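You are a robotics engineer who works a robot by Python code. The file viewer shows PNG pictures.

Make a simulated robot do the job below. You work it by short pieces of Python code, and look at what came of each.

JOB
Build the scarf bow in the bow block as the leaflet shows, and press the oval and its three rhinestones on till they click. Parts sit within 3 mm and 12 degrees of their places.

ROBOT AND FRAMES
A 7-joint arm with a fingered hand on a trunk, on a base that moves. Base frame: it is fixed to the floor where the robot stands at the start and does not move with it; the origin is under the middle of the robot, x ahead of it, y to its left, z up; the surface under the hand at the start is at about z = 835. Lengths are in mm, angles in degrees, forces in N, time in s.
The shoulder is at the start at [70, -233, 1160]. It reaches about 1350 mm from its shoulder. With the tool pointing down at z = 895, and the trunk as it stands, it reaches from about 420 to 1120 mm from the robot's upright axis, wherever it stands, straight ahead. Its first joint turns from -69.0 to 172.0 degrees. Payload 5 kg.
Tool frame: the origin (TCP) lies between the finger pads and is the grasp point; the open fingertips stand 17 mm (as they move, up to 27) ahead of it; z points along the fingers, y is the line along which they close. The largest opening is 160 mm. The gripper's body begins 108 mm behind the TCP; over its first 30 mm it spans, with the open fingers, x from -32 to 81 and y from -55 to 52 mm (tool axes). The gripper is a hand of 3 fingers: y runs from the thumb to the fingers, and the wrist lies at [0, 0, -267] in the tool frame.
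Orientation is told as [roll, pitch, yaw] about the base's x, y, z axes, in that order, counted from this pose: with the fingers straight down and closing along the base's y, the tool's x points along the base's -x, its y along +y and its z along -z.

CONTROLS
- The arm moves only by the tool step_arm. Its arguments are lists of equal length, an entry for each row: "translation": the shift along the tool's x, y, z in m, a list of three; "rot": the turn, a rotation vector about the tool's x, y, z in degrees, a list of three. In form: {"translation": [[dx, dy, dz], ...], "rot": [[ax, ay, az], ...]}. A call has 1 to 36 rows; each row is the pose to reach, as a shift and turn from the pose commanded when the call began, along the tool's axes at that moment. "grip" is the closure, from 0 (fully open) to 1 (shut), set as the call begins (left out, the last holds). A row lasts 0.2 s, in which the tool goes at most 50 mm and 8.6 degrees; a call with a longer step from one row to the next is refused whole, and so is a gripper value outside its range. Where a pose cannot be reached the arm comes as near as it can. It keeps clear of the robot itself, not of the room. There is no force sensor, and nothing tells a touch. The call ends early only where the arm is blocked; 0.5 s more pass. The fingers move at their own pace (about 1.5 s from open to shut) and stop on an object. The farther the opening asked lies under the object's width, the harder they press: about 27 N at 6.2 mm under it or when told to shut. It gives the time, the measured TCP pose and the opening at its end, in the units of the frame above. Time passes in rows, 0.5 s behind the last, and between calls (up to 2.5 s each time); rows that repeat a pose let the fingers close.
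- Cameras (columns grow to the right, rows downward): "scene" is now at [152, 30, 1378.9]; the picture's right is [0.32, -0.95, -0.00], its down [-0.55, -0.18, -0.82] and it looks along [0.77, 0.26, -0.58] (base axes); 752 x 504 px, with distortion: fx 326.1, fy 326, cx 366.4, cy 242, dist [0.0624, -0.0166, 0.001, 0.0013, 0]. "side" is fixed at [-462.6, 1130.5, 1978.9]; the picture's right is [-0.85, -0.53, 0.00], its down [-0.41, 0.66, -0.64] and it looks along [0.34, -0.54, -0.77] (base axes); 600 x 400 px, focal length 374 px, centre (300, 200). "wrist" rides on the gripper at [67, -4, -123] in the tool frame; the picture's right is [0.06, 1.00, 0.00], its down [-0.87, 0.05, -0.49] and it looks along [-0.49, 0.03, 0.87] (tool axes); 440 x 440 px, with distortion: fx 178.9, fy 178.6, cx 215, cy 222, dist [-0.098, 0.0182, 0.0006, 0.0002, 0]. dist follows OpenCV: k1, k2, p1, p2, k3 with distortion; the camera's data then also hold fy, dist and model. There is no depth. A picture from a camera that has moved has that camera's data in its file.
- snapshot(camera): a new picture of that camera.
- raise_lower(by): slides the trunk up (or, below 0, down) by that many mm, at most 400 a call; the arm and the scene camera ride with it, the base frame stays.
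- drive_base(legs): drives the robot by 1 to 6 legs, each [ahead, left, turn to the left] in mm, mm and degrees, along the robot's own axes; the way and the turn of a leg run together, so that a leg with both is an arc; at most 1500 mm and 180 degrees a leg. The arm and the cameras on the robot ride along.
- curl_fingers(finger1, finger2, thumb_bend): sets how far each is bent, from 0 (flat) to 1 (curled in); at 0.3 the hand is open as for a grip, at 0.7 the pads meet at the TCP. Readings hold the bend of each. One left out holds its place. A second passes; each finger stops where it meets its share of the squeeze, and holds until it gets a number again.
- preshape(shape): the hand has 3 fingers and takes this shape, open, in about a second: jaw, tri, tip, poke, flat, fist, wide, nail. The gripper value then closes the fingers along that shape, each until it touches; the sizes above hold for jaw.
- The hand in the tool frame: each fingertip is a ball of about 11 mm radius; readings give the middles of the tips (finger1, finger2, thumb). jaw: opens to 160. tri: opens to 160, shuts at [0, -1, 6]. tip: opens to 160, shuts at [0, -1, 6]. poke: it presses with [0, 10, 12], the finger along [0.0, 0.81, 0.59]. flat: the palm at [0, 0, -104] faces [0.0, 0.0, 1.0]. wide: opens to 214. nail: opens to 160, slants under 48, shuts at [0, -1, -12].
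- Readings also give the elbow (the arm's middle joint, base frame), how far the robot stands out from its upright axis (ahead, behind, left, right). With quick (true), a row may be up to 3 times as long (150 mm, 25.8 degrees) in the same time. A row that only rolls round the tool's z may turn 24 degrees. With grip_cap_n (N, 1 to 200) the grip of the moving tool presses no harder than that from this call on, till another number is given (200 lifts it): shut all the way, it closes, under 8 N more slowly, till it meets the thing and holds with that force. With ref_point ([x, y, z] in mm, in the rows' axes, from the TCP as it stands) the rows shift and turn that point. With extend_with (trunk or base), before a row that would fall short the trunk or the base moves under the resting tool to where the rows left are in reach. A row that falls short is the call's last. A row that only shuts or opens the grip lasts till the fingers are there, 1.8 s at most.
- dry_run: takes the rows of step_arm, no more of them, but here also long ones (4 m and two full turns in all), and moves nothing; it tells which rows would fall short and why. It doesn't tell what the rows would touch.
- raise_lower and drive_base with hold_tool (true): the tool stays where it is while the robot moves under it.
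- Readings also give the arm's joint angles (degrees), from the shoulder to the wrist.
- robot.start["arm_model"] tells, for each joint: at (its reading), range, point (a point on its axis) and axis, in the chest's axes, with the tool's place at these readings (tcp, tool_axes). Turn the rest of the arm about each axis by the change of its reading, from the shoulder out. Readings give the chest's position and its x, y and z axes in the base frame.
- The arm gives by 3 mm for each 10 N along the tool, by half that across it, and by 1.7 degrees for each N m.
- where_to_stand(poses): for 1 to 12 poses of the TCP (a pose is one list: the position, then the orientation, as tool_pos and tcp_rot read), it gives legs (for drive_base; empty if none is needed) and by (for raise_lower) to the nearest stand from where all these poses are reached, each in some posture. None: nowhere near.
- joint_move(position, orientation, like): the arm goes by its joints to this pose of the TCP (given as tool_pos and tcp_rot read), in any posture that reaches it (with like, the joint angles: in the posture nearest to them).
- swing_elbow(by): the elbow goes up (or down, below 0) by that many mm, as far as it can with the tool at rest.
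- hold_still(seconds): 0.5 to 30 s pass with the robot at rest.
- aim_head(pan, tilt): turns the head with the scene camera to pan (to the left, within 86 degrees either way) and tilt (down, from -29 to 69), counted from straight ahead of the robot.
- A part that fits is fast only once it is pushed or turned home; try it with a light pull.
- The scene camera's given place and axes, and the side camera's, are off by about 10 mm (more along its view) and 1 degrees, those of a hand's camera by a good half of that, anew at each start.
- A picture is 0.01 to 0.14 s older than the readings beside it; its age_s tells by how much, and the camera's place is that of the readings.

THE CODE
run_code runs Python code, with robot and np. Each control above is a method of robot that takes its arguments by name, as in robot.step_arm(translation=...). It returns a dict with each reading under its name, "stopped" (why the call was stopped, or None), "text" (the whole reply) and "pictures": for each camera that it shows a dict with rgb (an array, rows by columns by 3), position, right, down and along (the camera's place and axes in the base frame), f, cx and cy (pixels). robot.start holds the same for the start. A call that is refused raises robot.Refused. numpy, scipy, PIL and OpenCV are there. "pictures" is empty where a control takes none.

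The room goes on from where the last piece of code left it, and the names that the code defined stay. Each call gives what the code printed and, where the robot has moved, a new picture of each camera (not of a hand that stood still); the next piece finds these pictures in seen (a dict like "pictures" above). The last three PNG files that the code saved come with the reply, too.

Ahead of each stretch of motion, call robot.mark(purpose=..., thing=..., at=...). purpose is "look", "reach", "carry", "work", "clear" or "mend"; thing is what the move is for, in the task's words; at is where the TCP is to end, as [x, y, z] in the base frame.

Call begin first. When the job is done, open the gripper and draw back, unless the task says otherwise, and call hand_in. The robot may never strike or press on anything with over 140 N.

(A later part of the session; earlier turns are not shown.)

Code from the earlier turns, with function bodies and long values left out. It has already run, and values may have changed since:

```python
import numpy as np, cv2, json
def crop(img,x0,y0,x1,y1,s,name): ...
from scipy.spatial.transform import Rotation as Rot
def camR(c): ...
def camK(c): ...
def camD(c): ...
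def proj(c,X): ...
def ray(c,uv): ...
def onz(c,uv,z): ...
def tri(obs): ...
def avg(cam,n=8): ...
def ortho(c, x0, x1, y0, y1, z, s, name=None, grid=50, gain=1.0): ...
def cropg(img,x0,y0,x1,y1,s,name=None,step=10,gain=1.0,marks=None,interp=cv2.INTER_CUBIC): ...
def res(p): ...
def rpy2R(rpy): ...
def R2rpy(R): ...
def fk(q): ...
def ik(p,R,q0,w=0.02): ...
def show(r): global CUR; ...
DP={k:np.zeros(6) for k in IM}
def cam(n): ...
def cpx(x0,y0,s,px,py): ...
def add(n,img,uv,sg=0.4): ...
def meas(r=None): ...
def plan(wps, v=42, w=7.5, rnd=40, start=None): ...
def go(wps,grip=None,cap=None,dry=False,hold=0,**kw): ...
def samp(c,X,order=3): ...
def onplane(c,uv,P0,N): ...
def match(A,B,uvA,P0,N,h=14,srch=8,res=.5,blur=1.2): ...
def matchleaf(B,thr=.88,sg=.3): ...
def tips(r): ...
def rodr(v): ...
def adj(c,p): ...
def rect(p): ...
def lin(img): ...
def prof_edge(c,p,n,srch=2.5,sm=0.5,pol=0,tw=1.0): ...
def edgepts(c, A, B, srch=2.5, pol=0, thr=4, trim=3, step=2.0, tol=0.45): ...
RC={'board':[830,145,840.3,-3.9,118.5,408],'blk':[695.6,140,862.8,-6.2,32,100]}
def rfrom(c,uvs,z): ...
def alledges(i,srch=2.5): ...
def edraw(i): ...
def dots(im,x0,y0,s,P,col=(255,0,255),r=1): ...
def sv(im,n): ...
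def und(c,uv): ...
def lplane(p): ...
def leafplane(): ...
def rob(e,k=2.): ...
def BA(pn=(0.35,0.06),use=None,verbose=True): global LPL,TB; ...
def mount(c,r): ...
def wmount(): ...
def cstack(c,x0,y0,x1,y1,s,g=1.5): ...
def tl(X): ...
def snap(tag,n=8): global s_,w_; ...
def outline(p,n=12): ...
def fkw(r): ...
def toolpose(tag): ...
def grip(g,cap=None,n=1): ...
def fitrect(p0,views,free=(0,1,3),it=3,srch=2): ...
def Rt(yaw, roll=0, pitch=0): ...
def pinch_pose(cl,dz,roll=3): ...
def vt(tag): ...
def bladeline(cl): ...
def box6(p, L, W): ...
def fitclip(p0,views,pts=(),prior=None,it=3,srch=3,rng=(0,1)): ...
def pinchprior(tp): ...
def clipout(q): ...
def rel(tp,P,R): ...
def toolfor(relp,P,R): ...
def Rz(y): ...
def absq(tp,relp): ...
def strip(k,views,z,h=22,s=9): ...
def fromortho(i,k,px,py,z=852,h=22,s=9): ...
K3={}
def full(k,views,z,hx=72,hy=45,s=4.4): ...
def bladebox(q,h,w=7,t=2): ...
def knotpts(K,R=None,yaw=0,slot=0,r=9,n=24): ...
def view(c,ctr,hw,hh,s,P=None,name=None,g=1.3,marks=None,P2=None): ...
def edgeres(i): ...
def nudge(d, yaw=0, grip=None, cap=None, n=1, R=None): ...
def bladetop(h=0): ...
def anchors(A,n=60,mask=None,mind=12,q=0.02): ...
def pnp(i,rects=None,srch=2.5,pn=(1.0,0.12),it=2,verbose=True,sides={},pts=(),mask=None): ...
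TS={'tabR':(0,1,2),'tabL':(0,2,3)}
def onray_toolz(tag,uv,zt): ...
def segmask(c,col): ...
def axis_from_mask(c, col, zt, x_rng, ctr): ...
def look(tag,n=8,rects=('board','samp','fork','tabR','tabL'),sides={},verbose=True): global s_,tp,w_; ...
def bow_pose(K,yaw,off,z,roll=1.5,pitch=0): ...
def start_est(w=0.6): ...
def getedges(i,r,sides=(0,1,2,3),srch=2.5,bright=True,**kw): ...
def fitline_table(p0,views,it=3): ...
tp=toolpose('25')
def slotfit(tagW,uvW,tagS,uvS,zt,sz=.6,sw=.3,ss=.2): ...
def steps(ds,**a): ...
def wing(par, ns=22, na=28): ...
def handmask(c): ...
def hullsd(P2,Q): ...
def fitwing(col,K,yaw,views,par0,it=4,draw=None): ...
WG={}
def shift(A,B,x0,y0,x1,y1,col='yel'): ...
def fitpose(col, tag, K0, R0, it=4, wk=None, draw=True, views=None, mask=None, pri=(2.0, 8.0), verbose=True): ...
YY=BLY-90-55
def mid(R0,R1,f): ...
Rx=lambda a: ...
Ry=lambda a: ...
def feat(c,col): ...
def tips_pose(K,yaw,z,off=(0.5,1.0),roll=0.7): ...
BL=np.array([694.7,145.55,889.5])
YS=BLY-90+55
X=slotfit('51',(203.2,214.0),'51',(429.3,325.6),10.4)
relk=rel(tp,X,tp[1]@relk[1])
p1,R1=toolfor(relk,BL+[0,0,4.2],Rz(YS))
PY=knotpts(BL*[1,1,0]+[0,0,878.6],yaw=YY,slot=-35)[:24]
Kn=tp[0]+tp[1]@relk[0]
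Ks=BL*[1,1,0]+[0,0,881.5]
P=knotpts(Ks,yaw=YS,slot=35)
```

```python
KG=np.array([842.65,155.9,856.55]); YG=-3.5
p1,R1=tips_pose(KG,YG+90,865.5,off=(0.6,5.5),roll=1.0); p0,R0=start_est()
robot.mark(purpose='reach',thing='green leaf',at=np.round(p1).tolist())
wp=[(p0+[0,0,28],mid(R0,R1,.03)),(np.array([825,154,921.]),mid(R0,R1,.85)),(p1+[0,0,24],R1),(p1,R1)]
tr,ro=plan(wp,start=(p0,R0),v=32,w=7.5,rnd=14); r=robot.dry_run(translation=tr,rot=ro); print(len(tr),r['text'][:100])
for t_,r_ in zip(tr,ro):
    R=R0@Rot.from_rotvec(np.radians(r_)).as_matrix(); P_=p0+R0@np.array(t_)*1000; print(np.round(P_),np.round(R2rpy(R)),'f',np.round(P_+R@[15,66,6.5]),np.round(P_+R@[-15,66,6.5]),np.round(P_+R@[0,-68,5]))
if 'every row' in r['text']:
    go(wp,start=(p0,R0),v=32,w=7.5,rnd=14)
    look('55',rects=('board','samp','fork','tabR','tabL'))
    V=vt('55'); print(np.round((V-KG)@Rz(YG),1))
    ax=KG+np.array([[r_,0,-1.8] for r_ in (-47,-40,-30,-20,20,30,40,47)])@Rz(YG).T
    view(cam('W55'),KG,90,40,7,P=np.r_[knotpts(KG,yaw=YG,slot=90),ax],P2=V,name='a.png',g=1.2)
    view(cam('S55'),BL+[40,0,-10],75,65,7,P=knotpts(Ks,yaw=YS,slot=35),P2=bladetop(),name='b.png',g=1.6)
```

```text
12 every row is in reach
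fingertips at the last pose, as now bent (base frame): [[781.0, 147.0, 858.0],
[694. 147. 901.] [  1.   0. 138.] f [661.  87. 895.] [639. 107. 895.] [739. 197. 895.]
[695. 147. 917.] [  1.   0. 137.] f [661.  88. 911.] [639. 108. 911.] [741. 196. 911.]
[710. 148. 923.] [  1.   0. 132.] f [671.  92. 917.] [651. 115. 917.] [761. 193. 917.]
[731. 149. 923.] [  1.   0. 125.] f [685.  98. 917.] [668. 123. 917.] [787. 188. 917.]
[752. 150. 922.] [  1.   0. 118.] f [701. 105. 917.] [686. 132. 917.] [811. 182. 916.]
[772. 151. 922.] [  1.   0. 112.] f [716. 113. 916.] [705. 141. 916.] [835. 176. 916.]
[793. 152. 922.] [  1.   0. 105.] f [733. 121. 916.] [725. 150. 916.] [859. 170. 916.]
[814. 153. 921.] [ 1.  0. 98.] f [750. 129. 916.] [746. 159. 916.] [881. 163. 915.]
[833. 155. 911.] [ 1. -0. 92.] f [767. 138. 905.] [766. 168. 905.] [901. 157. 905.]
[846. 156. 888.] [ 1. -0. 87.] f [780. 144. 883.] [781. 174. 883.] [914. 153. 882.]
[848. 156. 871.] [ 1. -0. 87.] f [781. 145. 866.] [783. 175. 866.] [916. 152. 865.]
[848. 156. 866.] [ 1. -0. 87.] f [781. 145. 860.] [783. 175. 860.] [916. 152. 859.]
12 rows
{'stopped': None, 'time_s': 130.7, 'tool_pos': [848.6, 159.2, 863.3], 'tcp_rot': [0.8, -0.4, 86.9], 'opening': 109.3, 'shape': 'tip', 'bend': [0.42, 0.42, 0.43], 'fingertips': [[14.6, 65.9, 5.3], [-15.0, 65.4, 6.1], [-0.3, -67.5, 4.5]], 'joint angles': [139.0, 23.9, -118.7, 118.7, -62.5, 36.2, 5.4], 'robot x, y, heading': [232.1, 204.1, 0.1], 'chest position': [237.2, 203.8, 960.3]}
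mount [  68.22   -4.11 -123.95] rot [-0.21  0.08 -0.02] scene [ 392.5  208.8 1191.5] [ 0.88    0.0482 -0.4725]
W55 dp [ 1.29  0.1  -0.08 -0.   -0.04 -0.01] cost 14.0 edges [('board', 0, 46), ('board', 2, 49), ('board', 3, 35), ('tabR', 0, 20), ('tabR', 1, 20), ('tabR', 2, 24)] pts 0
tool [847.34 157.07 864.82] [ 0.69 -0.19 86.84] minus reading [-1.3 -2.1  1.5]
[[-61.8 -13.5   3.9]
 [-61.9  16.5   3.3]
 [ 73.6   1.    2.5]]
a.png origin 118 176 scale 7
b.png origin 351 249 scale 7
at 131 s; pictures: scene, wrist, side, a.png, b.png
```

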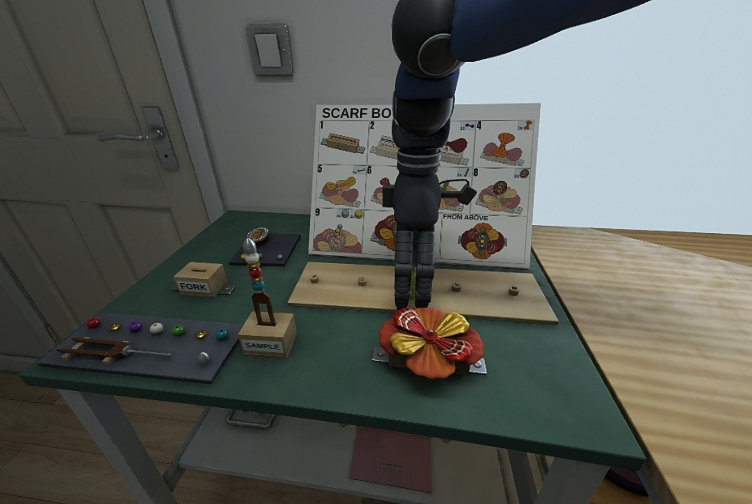

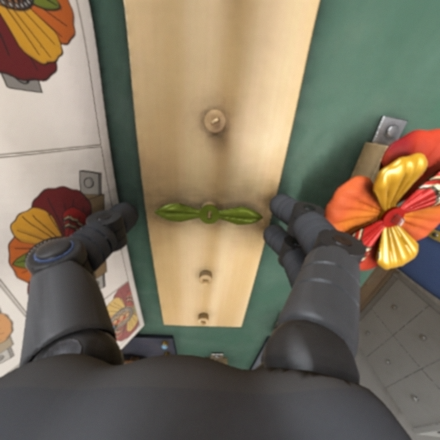

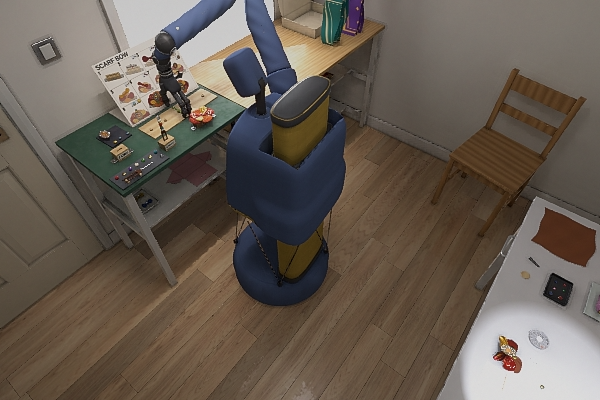

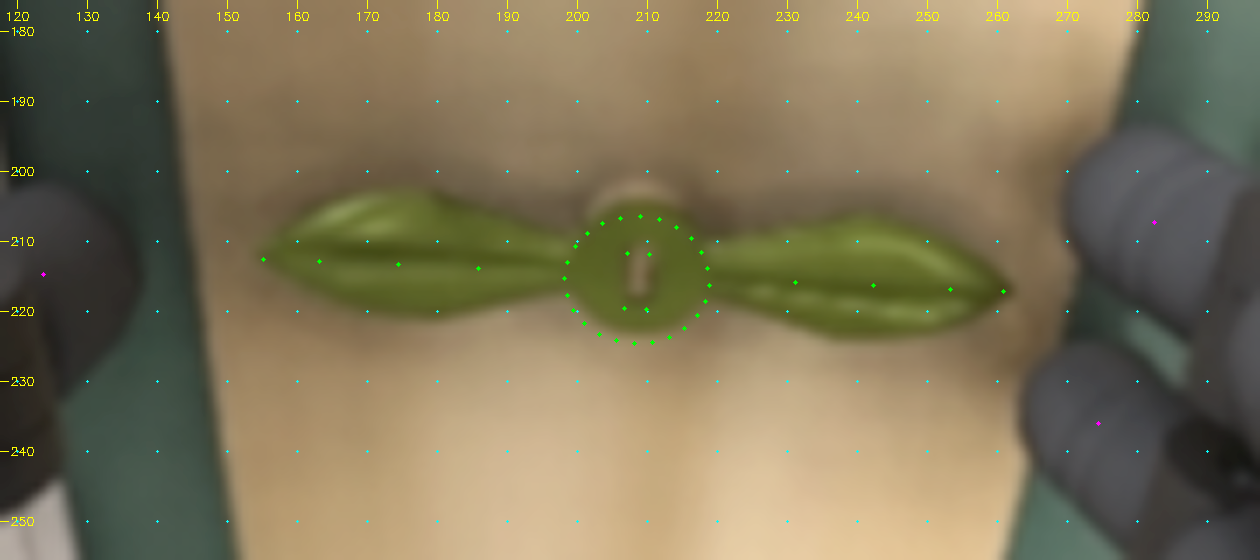

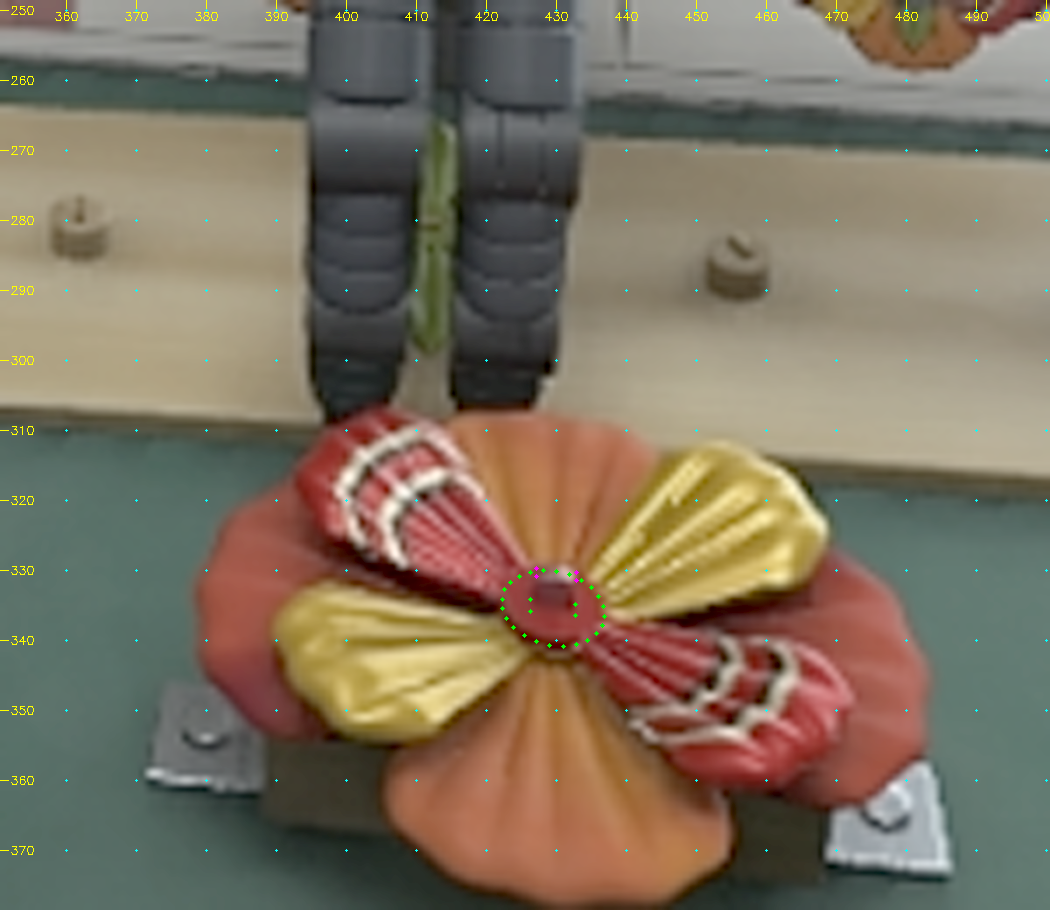

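```python
steps([[0,-1.0,-2.4],[0,-1.4,-4.9]])
look('56',rects=('board','samp','fork','tabR','tabL'),verbose=False)
V=vt('56'); print(np.round((V-KG)@Rz(YG),1))
view(cam('W56'),KG,90,40,7,P=np.r_[knotpts(KG,yaw=YG,slot=90),ax],P2=V,name='a.png',g=1.5)
view(cam('S56'),KG,30,40,10,P=ax,name='b.png',g=1.6)
```

```text
{'stopped': None, 'time_s': 131.3, 'tool_pos': [848.5, 157.0, 857.7], 'tcp_rot': [0.9, -0.3, 86.9], 'opening': 109.3, 'shape': 'tip', 'bend': [0.42, 0.42, 0.43], 'fingertips': [[14.6, 65.9, 5.3], [-15.0, 65.4, 6.1], [-0.3, -67.5, 4.5]], 'joint angles': [139.0, 23.9, -119.3, 119.0, -61.9, 35.9, 5.5], 'robot x, y, heading': [232.2, 204.1, 0.1], 'chest position': [237.4, 203.2, 959.1]}
mount [  66.26   -3.37 -124.62] rot [-0.06  0.19  0.06] scene [ 392.4  208.9 1190.9] [ 0.8801  0.0482 -0.4724]
tool [847.2  155.97 860.03] [ 0.66 -0.21 86.88] minus reading [-1.3 -1.   2.3]
[[-61.8 -14.6  -1. ]
 [-62.   15.3  -1.5]
 [ 73.6  -0.   -2.3]]
a.png origin 118 179 scale 7
b.png origin 381 240 scale 10
at 131 s; pictures: scene, wrist, side, a.png, b.png
```

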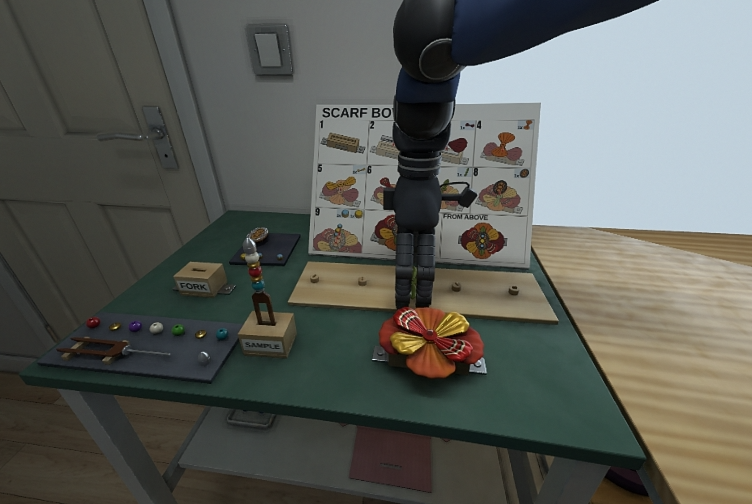

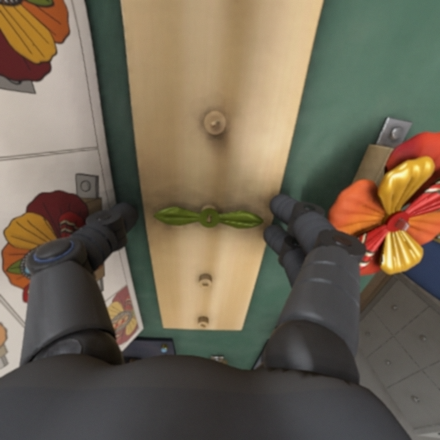

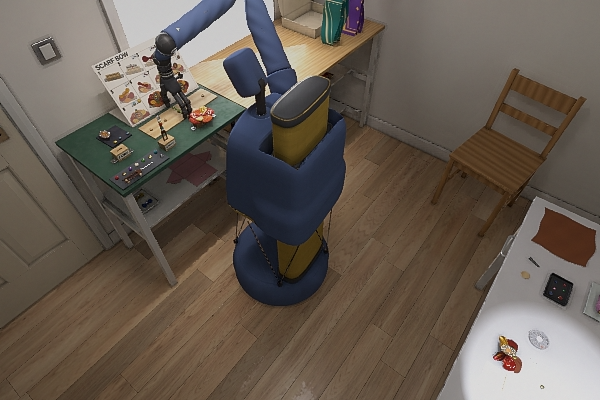

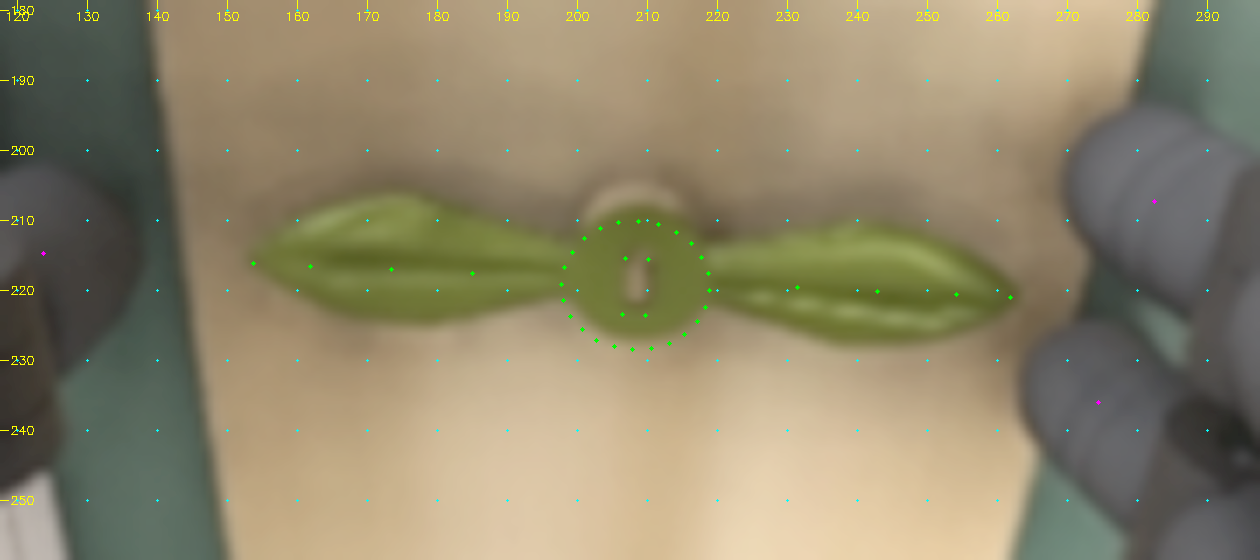

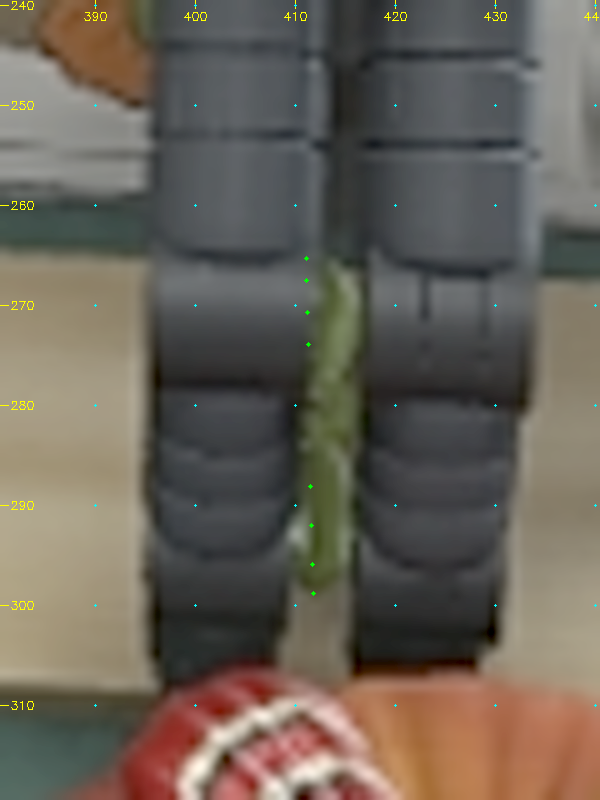

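```python
grip(1.0,3)
look('57',rects=('board','samp','fork','tabR','tabL'),verbose=False)
V=vt('57'); print(np.round((V-KG)@Rz(YG),1))
view(cam('W57'),KG,90,40,7,P=np.r_[knotpts(KG,yaw=YG,slot=90),ax],P2=V,name='a.png',g=1.5)
view(cam('S57'),KG,30,40,10,P=ax,name='b.png',g=1.6)
```

```text
{'stopped': None, 'time_s': 132.2, 'tool_pos': [848.3, 156.8, 857.8], 'tcp_rot': [0.9, -0.3, 86.8], 'opening': 100.2, 'shape': 'tip', 'bend': [0.45, 0.45, 0.45], 'fingertips': [[14.6, 61.6, 5.3], [-15.2, 61.3, 6.0], [0.7, -62.6, 4.9]], 'joint angles': [139.0, 23.9, -119.3, 119.0, -61.9, 36.0, 5.5], 'robot x, y, heading': [232.1, 204.1, 0.1], 'chest position': [237.3, 203.2, 959.2]}
mount [  66.34   -3.69 -124.62] rot [-0.06  0.08  0.1 ] scene [ 392.3  208.8 1191. ] [ 0.8801  0.0482 -0.4723]
tool [845.59 155.92 859.46] [ 0.63 -0.35 86.97] minus reading [-2.7 -0.9  1.7]
[[-59.1 -14.8  -1.6]
 [-59.5  15.3  -2. ]
 [ 67.1  -1.1  -3.2]]
a.png origin 116 180 scale 7
b.png origin 381 240 scale 10
at 132 s; pictures: scene, wrist, side, a.png, b.png
```

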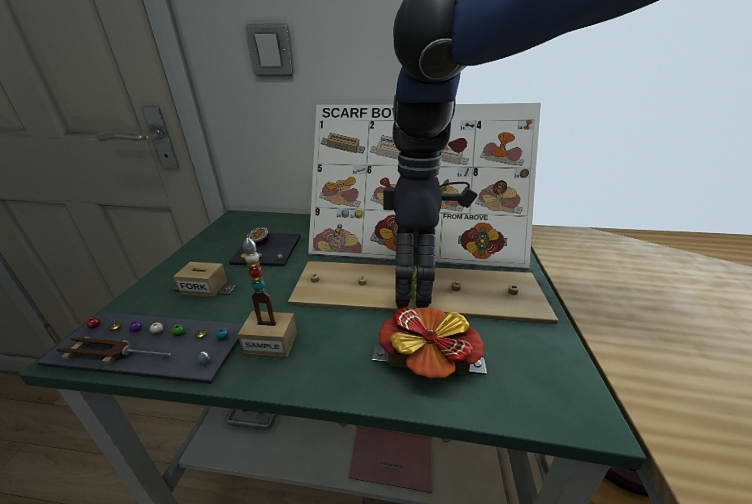

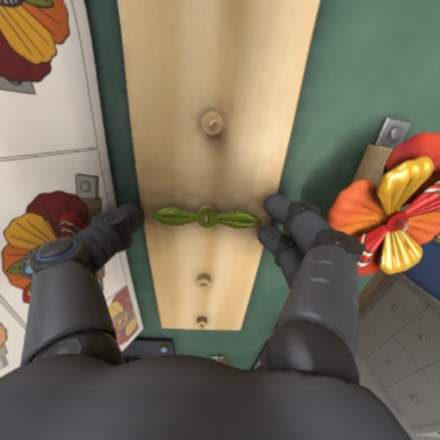

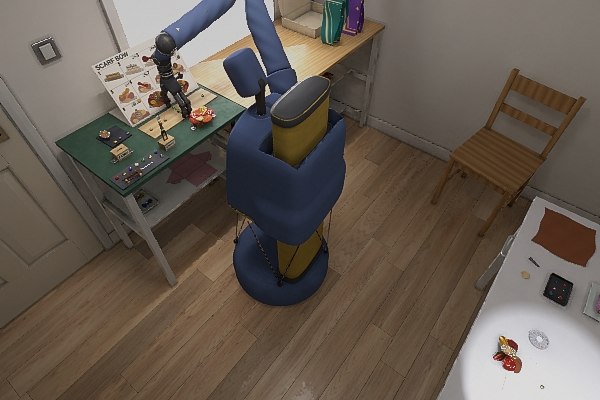

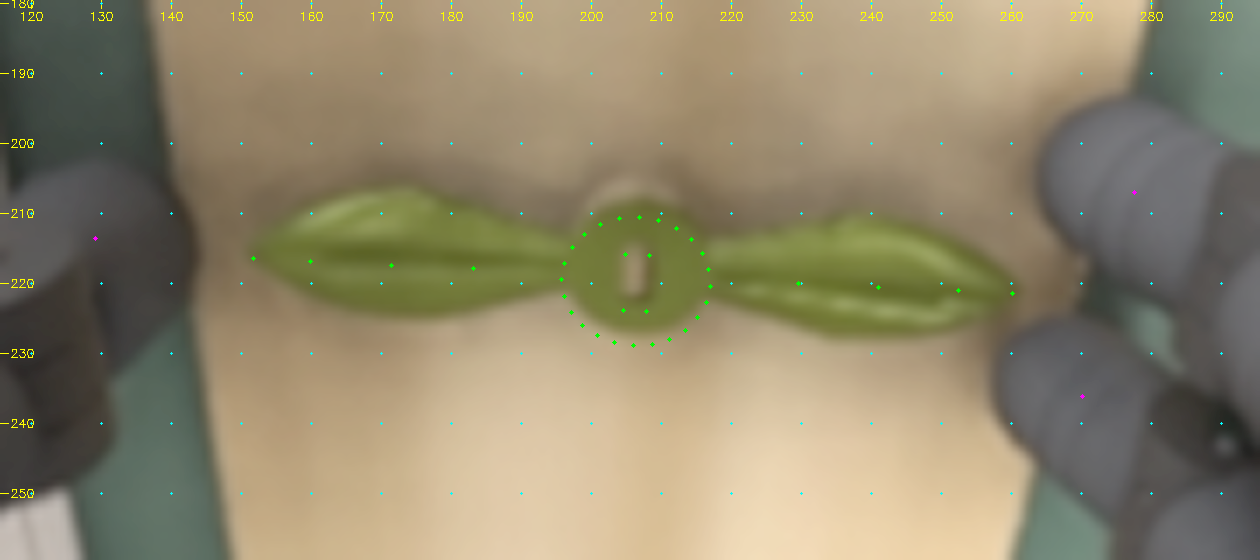

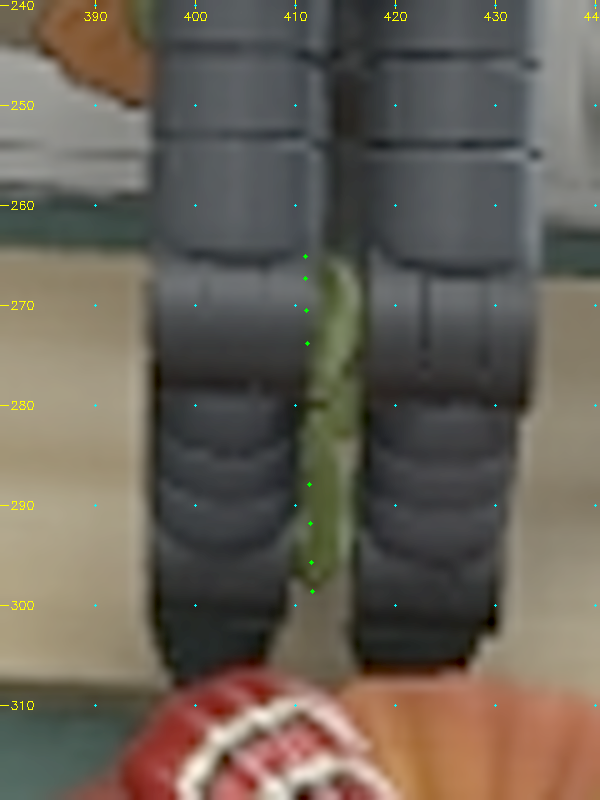

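```python
steps([[0,0,1.5]]*3,grip=1.0,grip_cap_n=3)
look('58',rects=('board','samp','fork','tabR','tabL'),verbose=False)
V=vt('58'); print(np.round((V-KG)@Rz(YG),1))
view(cam('W58'),KG,90,40,7,P=np.r_[knotpts(KG,yaw=YG,slot=90),ax],P2=V,name='a.png',g=1.5)
view(cam('S58'),KG,30,40,10,P=ax,name='b.png',g=1.6)
```

```text
{'stopped': None, 'time_s': 132.9, 'tool_pos': [847.7, 156.3, 858.0], 'tcp_rot': [0.8, -0.3, 86.8], 'opening': 98.7, 'shape': 'tip', 'bend': [0.45, 0.45, 0.45], 'fingertips': [[15.3, 60.2, 6.5], [-15.1, 60.1, 6.3], [-0.8, -61.9, 5.2]], 'joint angles': [139.1, 24.0, -119.3, 119.1, -61.9, 35.9, 5.5], 'robot x, y, heading': [232.1, 204.1, 0.1], 'chest position': [237.3, 203.2, 959.2]}
mount [  67.55   -3.89 -123.82] rot [-0.1   0.05 -0.04] scene [ 392.3  208.9 1191. ] [ 0.8801  0.0482 -0.4723]
tool [844.73 155.27 859.17] [ 0.63 -0.48 86.94] minus reading [-3.  -1.   1.2]
[[-58.6 -16.2  -3.2]
 [-59.1  14.6  -2.6]
 [ 65.5  -0.3  -3.7]]
a.png origin 115 181 scale 7
b.png origin 381 240 scale 10
at 133 s; pictures: scene, wrist, side, a.png, b.png
```

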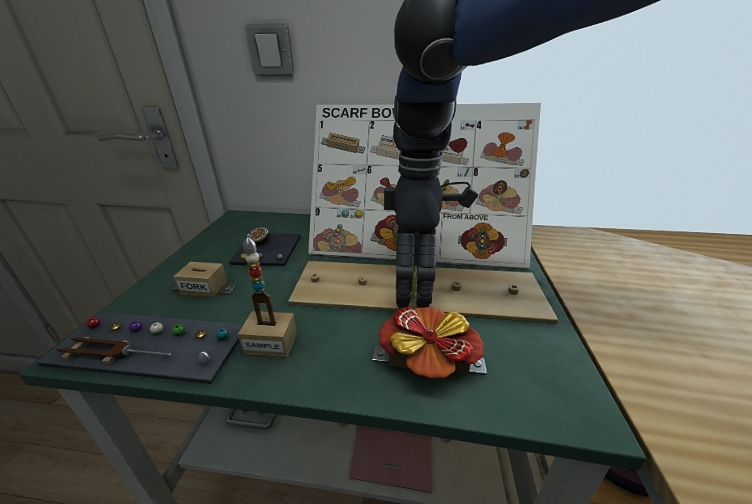

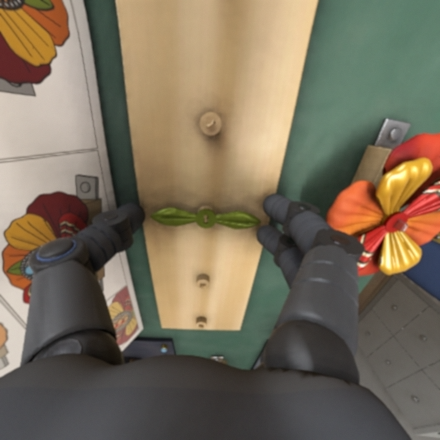

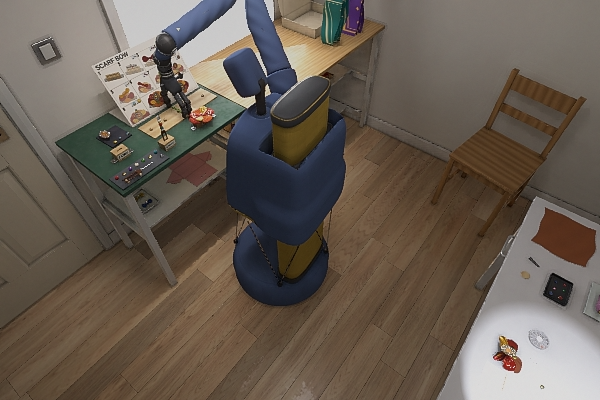

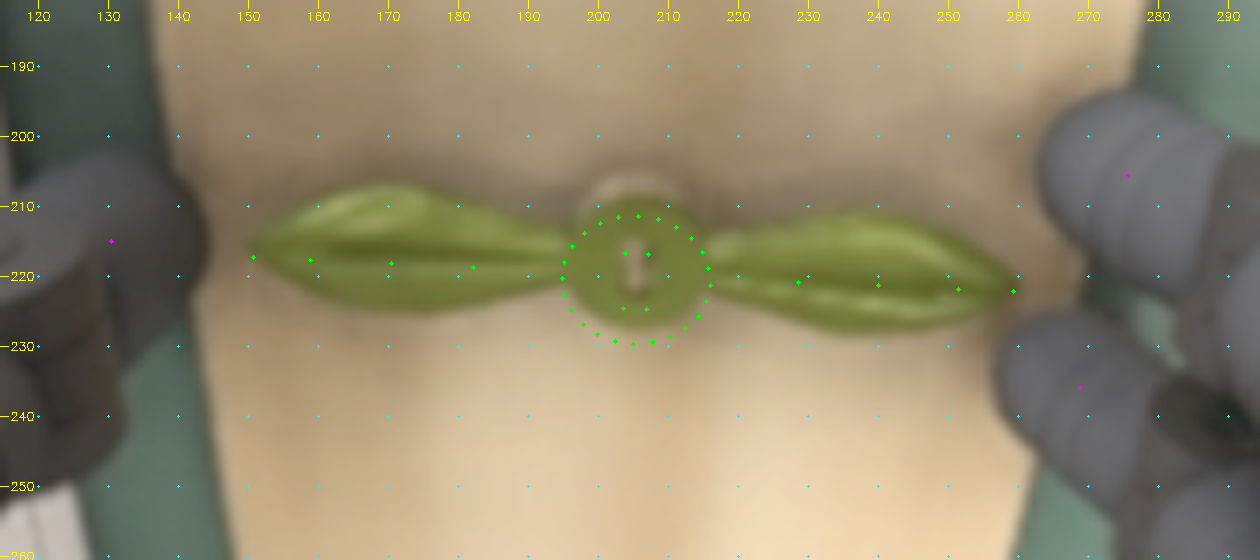

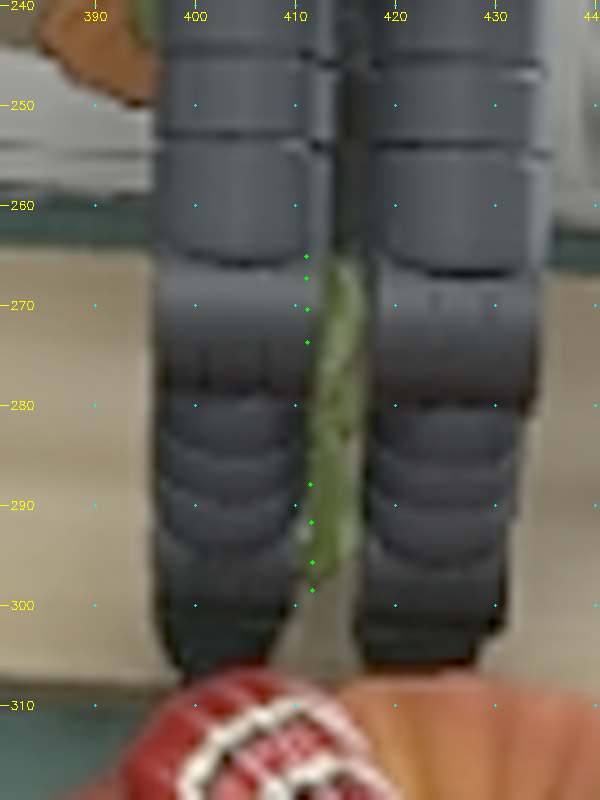

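```python
steps([[0,0,2],[0,0,3],[0,0,3]],grip=0.45,grip_cap_n=3)
look('59',rects=('board','samp','fork','tabR','tabL'),verbose=False)
V=vt('59'); print(np.round((V-KG)@Rz(YG),1))
view(cam('W59'),KG,90,40,7,P=np.r_[knotpts(KG,yaw=YG,slot=90),ax],P2=V,name='a.png',g=1.5)
view(cam('S59'),KG,30,40,10,P=ax,name='b.png',g=1.6)
```

```text
{'stopped': None, 'time_s': 134.0, 'tool_pos': [847.9, 156.1, 861.9], 'tcp_rot': [0.8, -0.3, 86.9], 'opening': 90.3, 'shape': 'tip', 'bend': [0.48, 0.48, 0.47], 'fingertips': [[14.0, 55.1, 6.0], [-15.0, 55.6, 6.1], [-0.2, -58.1, 4.9]], 'joint angles': [139.3, 24.0, -119.2, 118.8, -62.1, 36.2, 5.3], 'robot x, y, heading': [232.2, 204.1, 0.1], 'chest position': [237.4, 203.2, 959.2]}
mount [  65.99   -4.77 -124.93] rot [-0.13  0.01 -0.03] scene [ 392.5  208.8 1190.9] [ 0.88    0.0482 -0.4725]
tool [845.17 155.75 861.94] [ 0.65 -0.48 87.21] minus reading [-2.7 -0.3  0. ]
[[-53.  -14.6   0. ]
 [-54.3  14.7   0.3]
 [ 62.2  -0.1  -0.7]]
a.png origin 116 179 scale 7
b.png origin 381 240 scale 10
at 134 s; pictures: scene, wrist, side, a.png, b.png
```

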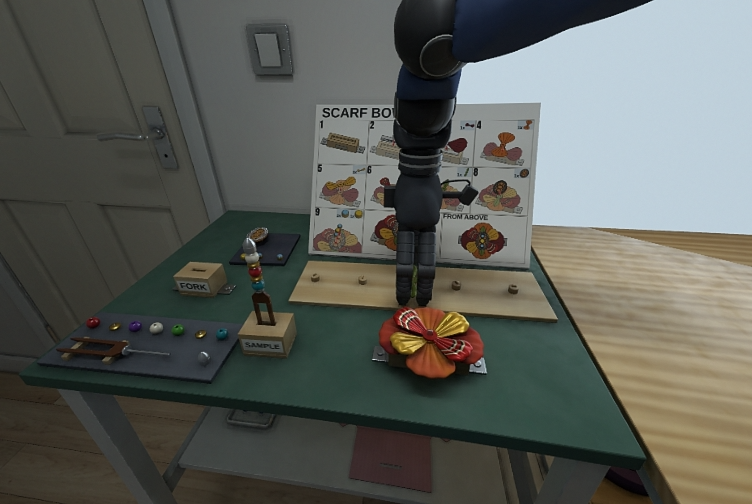

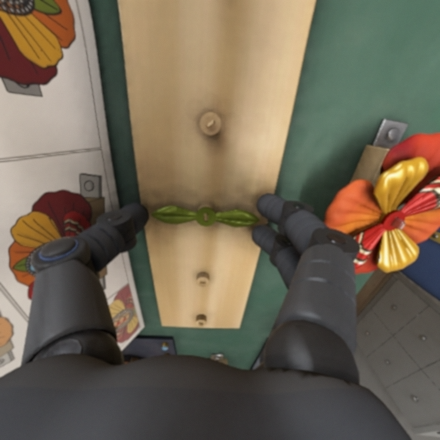

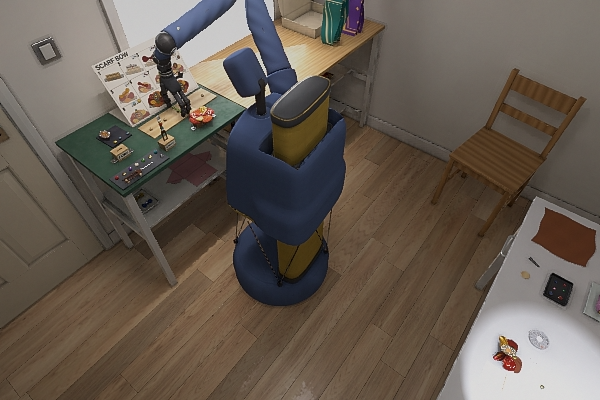

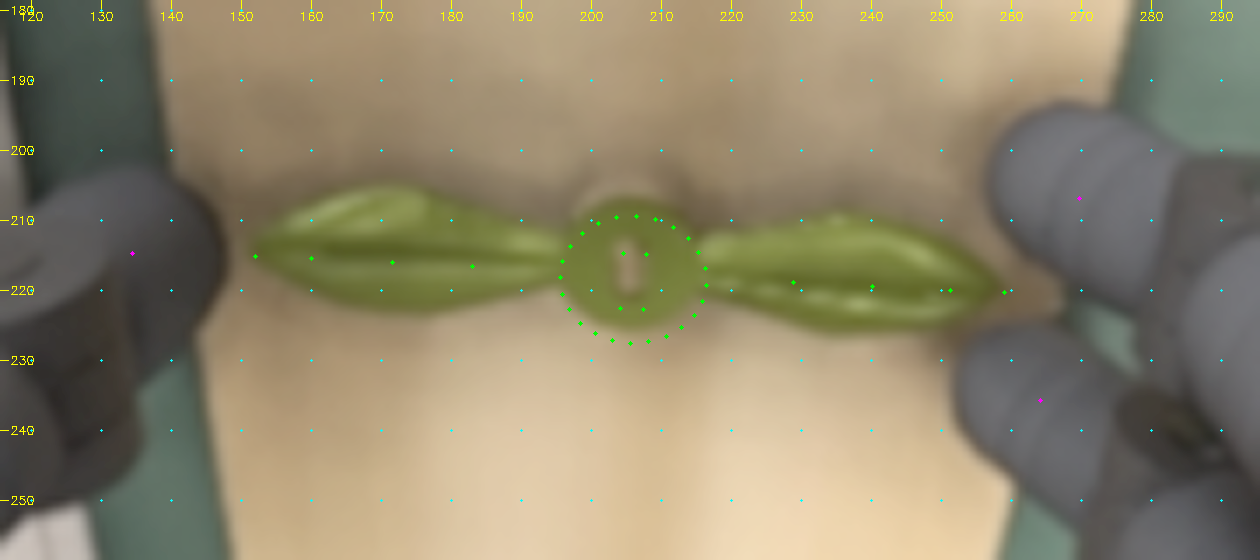

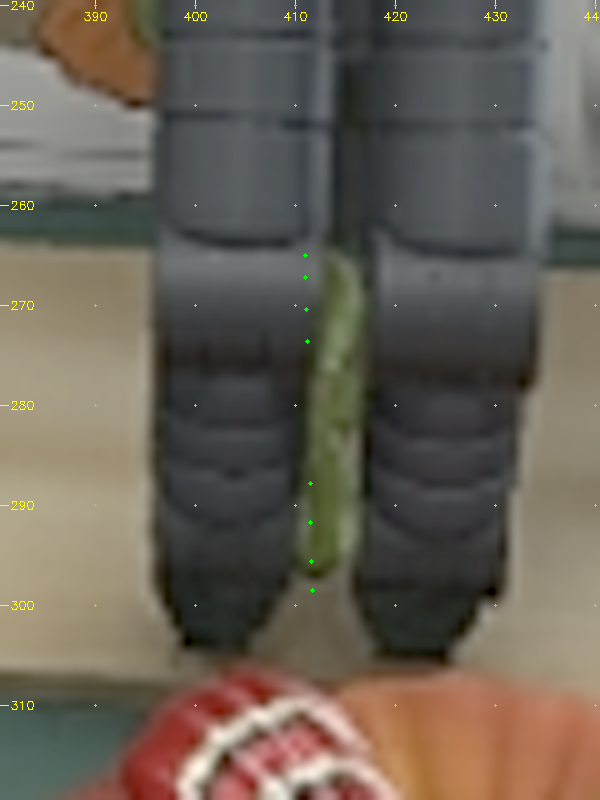

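```python
print(TS)
A=cam('S55'); 
for t in ('56','57','58','59'):
    B=cam('S'+t); out=[]
    for nm,b in (('samp',(232,300,305,365)),('fork',(168,255,235,300)),('stack',(370,335,490,385)),('leaf',(450,100,548,170)),('bdL',(282,258,372,312)),('bdR',(480,270,565,330))):
        f=lambda c:np.ascontiguousarray(np.log(c['f32'].mean(2)+10)[b[1]:b[3],b[0]:b[2]]).astype(np.float32)
        M=np.eye(2,3,dtype=np.float32); cc,M=cv2.findTransformECC(f(A),f(B),M,cv2.MOTION_TRANSLATION,(3,200,1e-6),None,1); out.append((nm,np.round(M[:,2],2).tolist()))
    print(t,[(n,[round(x,2) for x in v]) for n,v in out])
```

```text
{'tabR': (0, 1, 2), 'tabL': (0, 2, 3), 'table': (0,)}
56 [('samp', [-0.01, -0.43]), ('fork', [-0.05, -0.14]), ('stack', [0.08, -0.42]), ('leaf', [0.25, -0.36]), ('bdL', [0.02, -0.38]), ('bdR', [0.13, -0.36])]
57 [('samp', [-0.01, -0.47]), ('fork', [-0.01, -0.15]), ('stack', [0.02, -0.41]), ('leaf', [0.18, -0.26]), ('bdL', [0.33, -0.9]), ('bdR', [-0.35, -0.97])]
58 [('samp', [0.03, -0.44]), ('fork', [0.02, -0.02]), ('stack', [0.1, -0.45]), ('leaf', [0.16, -0.27]), ('bdL', [0.51, -1.13]), ('bdR', [-0.4, -1.27])]
59 [('samp', [-0.11, -0.42]), ('fork', [-0.15, -0.09]), ('stack', [0.06, -0.37]), ('leaf', [0.17, -0.33]), ('bdL', [0.5, -1.66]), ('bdR', [-0.72, -1.82])]
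at 134 s; pictures: none, as the robot has not moved
```

```python
def boardfit(t):
    DP['S'+t]=np.zeros(6); pnp('S'+t,['samp','fork','tabR','tabL'],sides={'tabR':(1,2),'tabL':(2,3)},verbose=False)
    return fitrect(RC0['board'],[('S'+t,(0,1,2,3))],srch=3)
RC0={k:v.copy() for k,v in RC.items()}; DPs={t:DP['S'+t].copy() for t in ('55','56')}
b0=np.mean([boardfit(t) for t in ('55','56')],0); b1=boardfit('59'); print(b1-b0)
for t in DPs: DP['S'+t]=DPs[t]
dB=b1-b0; RC['board']=RC0['board']+dB
def onboard(K): return RC['board'][:3]*[1,1,0]+(K-RC0['board'][:3]*[1,1,0])@Rz(dB[3]).T
KG0=KG.copy(); KG=onboard(KG0); print(KG)
DP['W59']=np.zeros(6); pnp('W59',['board','samp','fork','tabR','tabL'],srch=4,it=3,sides=TS); pnp('S59',['board','samp','fork','tabR','tabL'],sides={'tabR':(1,2),'tabL':(2,3)},verbose=False)
tp=toolpose('59'); print(tp[0],R2rpy(tp[1]),tp[0]-CUR['tool_pos'])
V=vt('59'); print(np.round((V-KG)@Rz(YG),1))
ax=KG+np.array([[r_,0,-1.8] for r_ in (-47,-40,-30,-20,20,30,40,47)])@Rz(YG).T
view(cam('W59'),KG,90,40,7,P=np.r_[knotpts(KG,yaw=YG,slot=90),ax],P2=V,name='a.png',g=1.5)
```

```text
fit [841.75 150.   844.07  -4.05 119.47 409.23] cost 2.2 [(0, 51), (1, 51), (2, 51), (3, 42)]
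fit [841.59 149.92 844.07  -4.05 119.47 409.23] cost 2.5 [(0, 50), (1, 51), (2, 58), (3, 42)]
fit [845.16 149.52 844.07  -4.06 119.47 409.23] cost 2.7 [(0, 50), (1, 51), (2, 54), (3, 41)]
[ 3.48568496 -0.43782786  0.         -0.00828612  0.          0.        ]
[846.13644302 155.46208086 856.55      ]
W59 dp [ 1.02 -1.62  0.19 -0.01 -0.1  -0.05] cost 17.5 edges [('board', 0, 45), ('board', 2, 46), ('board', 3, 35), ('tabR', 0, 21), ('tabR', 1, 20), ('tabR', 2, 24)] pts 0
[847.66994023 154.98169023 863.41657706] [ 0.686826   -0.1821416  86.86719956] [-0.23005977 -1.11830977  1.51657706]
[[-54.  -14.7   1.6]
 [-55.2  14.6   1.8]
 [ 61.2  -0.9   0.8]]
a.png origin 115 178 scale 7
at 134 s; pictures: a.png
```

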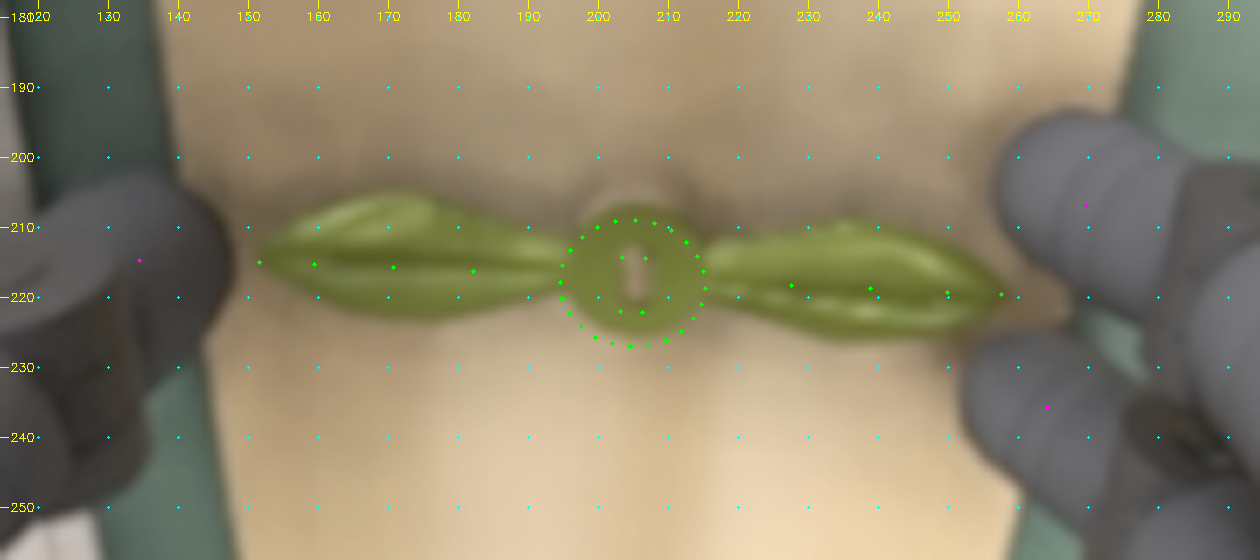

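```python
robot.mark(purpose='reach',thing='green leaf',at=[851,155,861])
steps([[2.0,-0.1,-1.2],[3.2,-0.2,-2.7]])
look('60',rects=('board','samp','fork','tabR','tabL'),verbose=False)
V=vt('60'); print(np.round((V-KG)@Rz(YG),1))
view(cam('W60'),KG,90,40,7,P=np.r_[knotpts(KG,yaw=YG,slot=90),ax],P2=V,name='a.png',g=1.5)
view(cam('S60'),KG,30,40,10,P=ax,name='b.png',g=1.6)
```

```text
{'stopped': None, 'time_s': 134.7, 'tool_pos': [851.9, 157.7, 860.9], 'tcp_rot': [0.9, -0.3, 86.9], 'opening': 88.3, 'shape': 'tip', 'bend': [0.48, 0.48, 0.48], 'fingertips': [[14.0, 55.1, 6.0], [-15.0, 55.6, 6.1], [0.2, -55.6, 4.9]], 'joint angles': [139.0, 23.8, -119.4, 118.4, -62.1, 36.3, 4.9], 'robot x, y, heading': [232.1, 204.1, 0.1], 'chest position': [237.3, 203.2, 959.2]}
mount [  68.23   -4.09 -123.94] rot [-0.19  0.09 -0.02] scene [ 392.3  208.8 1191. ] [ 0.8801  0.0482 -0.4724]
tool [850.55 155.13 862.21] [ 0.78 -0.14 86.86] minus reading [-1.4 -2.6  1.3]
[[-51.2 -14.4   0.5]
 [-52.3  15.    0.7]
 [ 61.5  -1.   -0.5]]
a.png origin 118 179 scale 7
b.png origin 382 239 scale 10
at 135 s; pictures: scene, wrist, side, a.png, b.png
```

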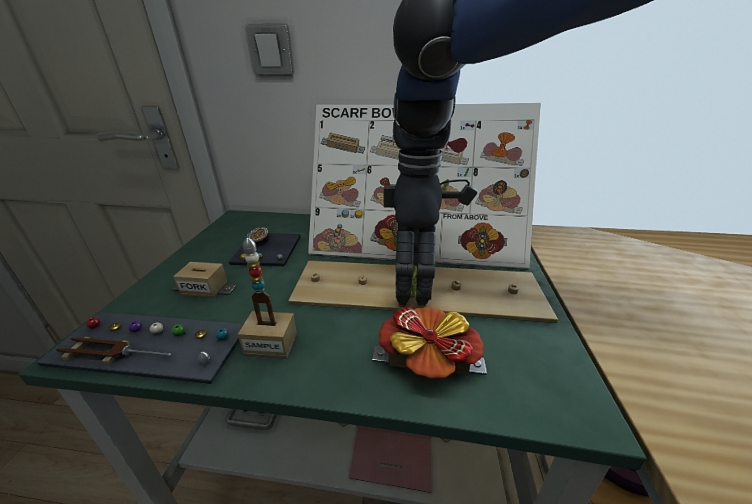

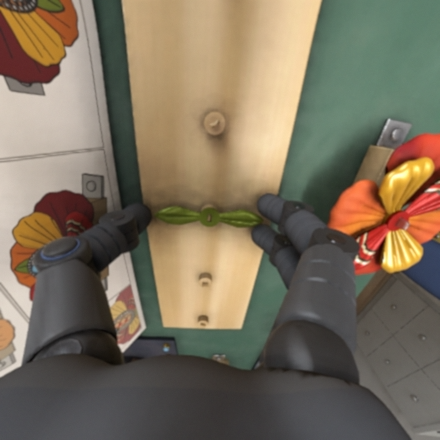

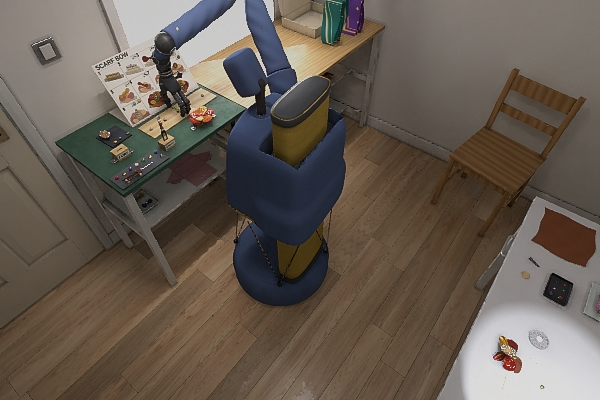

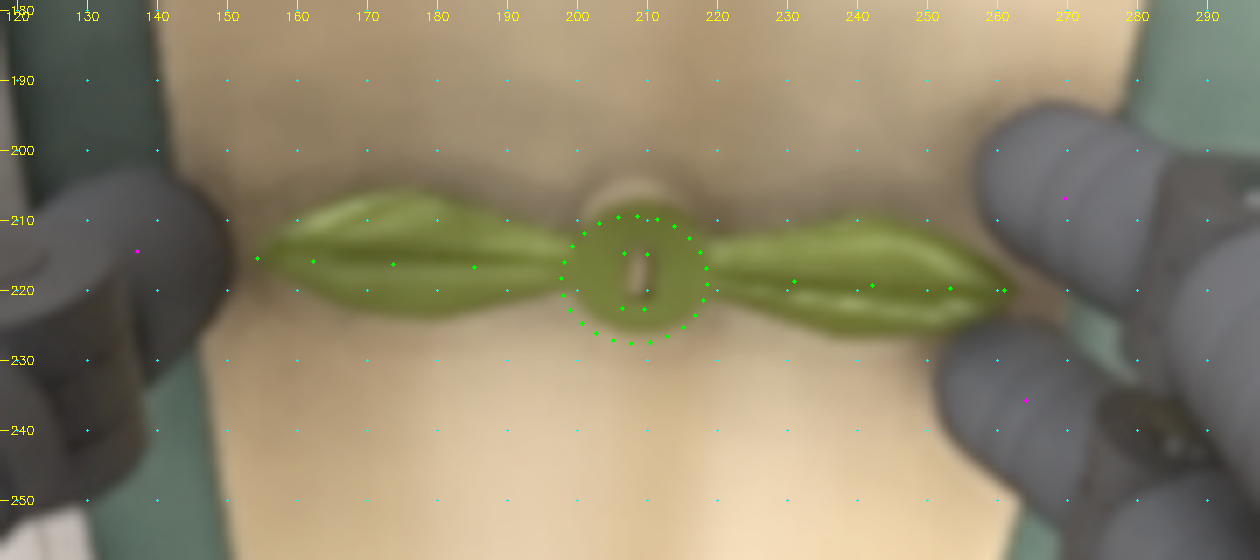

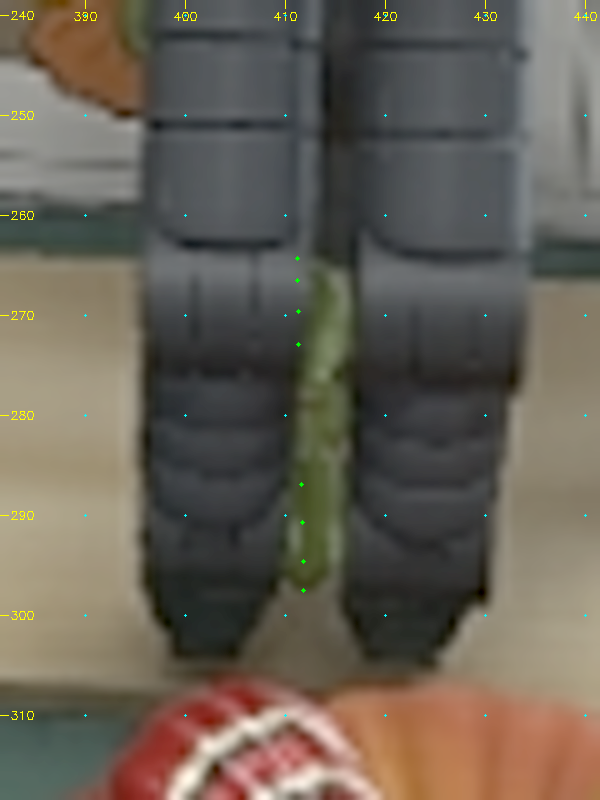

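```python
ims=[]
for t in ('58','59','60'):
    c=cam('S'+t); V=vt(t); 
    im=cropg(c,388,285,436,315,10,None,10,2.0)
    for k in (0,1):
        b=V[k]; d=Rz(YG)@np.array([-1,0,0.]); l=Rz(YG)@np.array([0,1,0.])
        N=np.array([[*(b+d*5+l*s_)[:2],844.07] for s_ in(-5.5,0,5.5)])
        dots(im,388,285,10,proj(c,N),(0,255,0),2); dots(im,388,285,10,proj(c,b[None]),(255,0,255),2)
    Q=rect(RC['board']); dots(im,388,285,10,proj(c,Q[0]+(Q[1]-Q[0])*np.linspace(.4,.6,20)[:,None]),(0,0,255),1)
    ims.append(im)
sv(np.hstack(ims),'a.png')
```

```text
at 135 s; pictures: a.png
```

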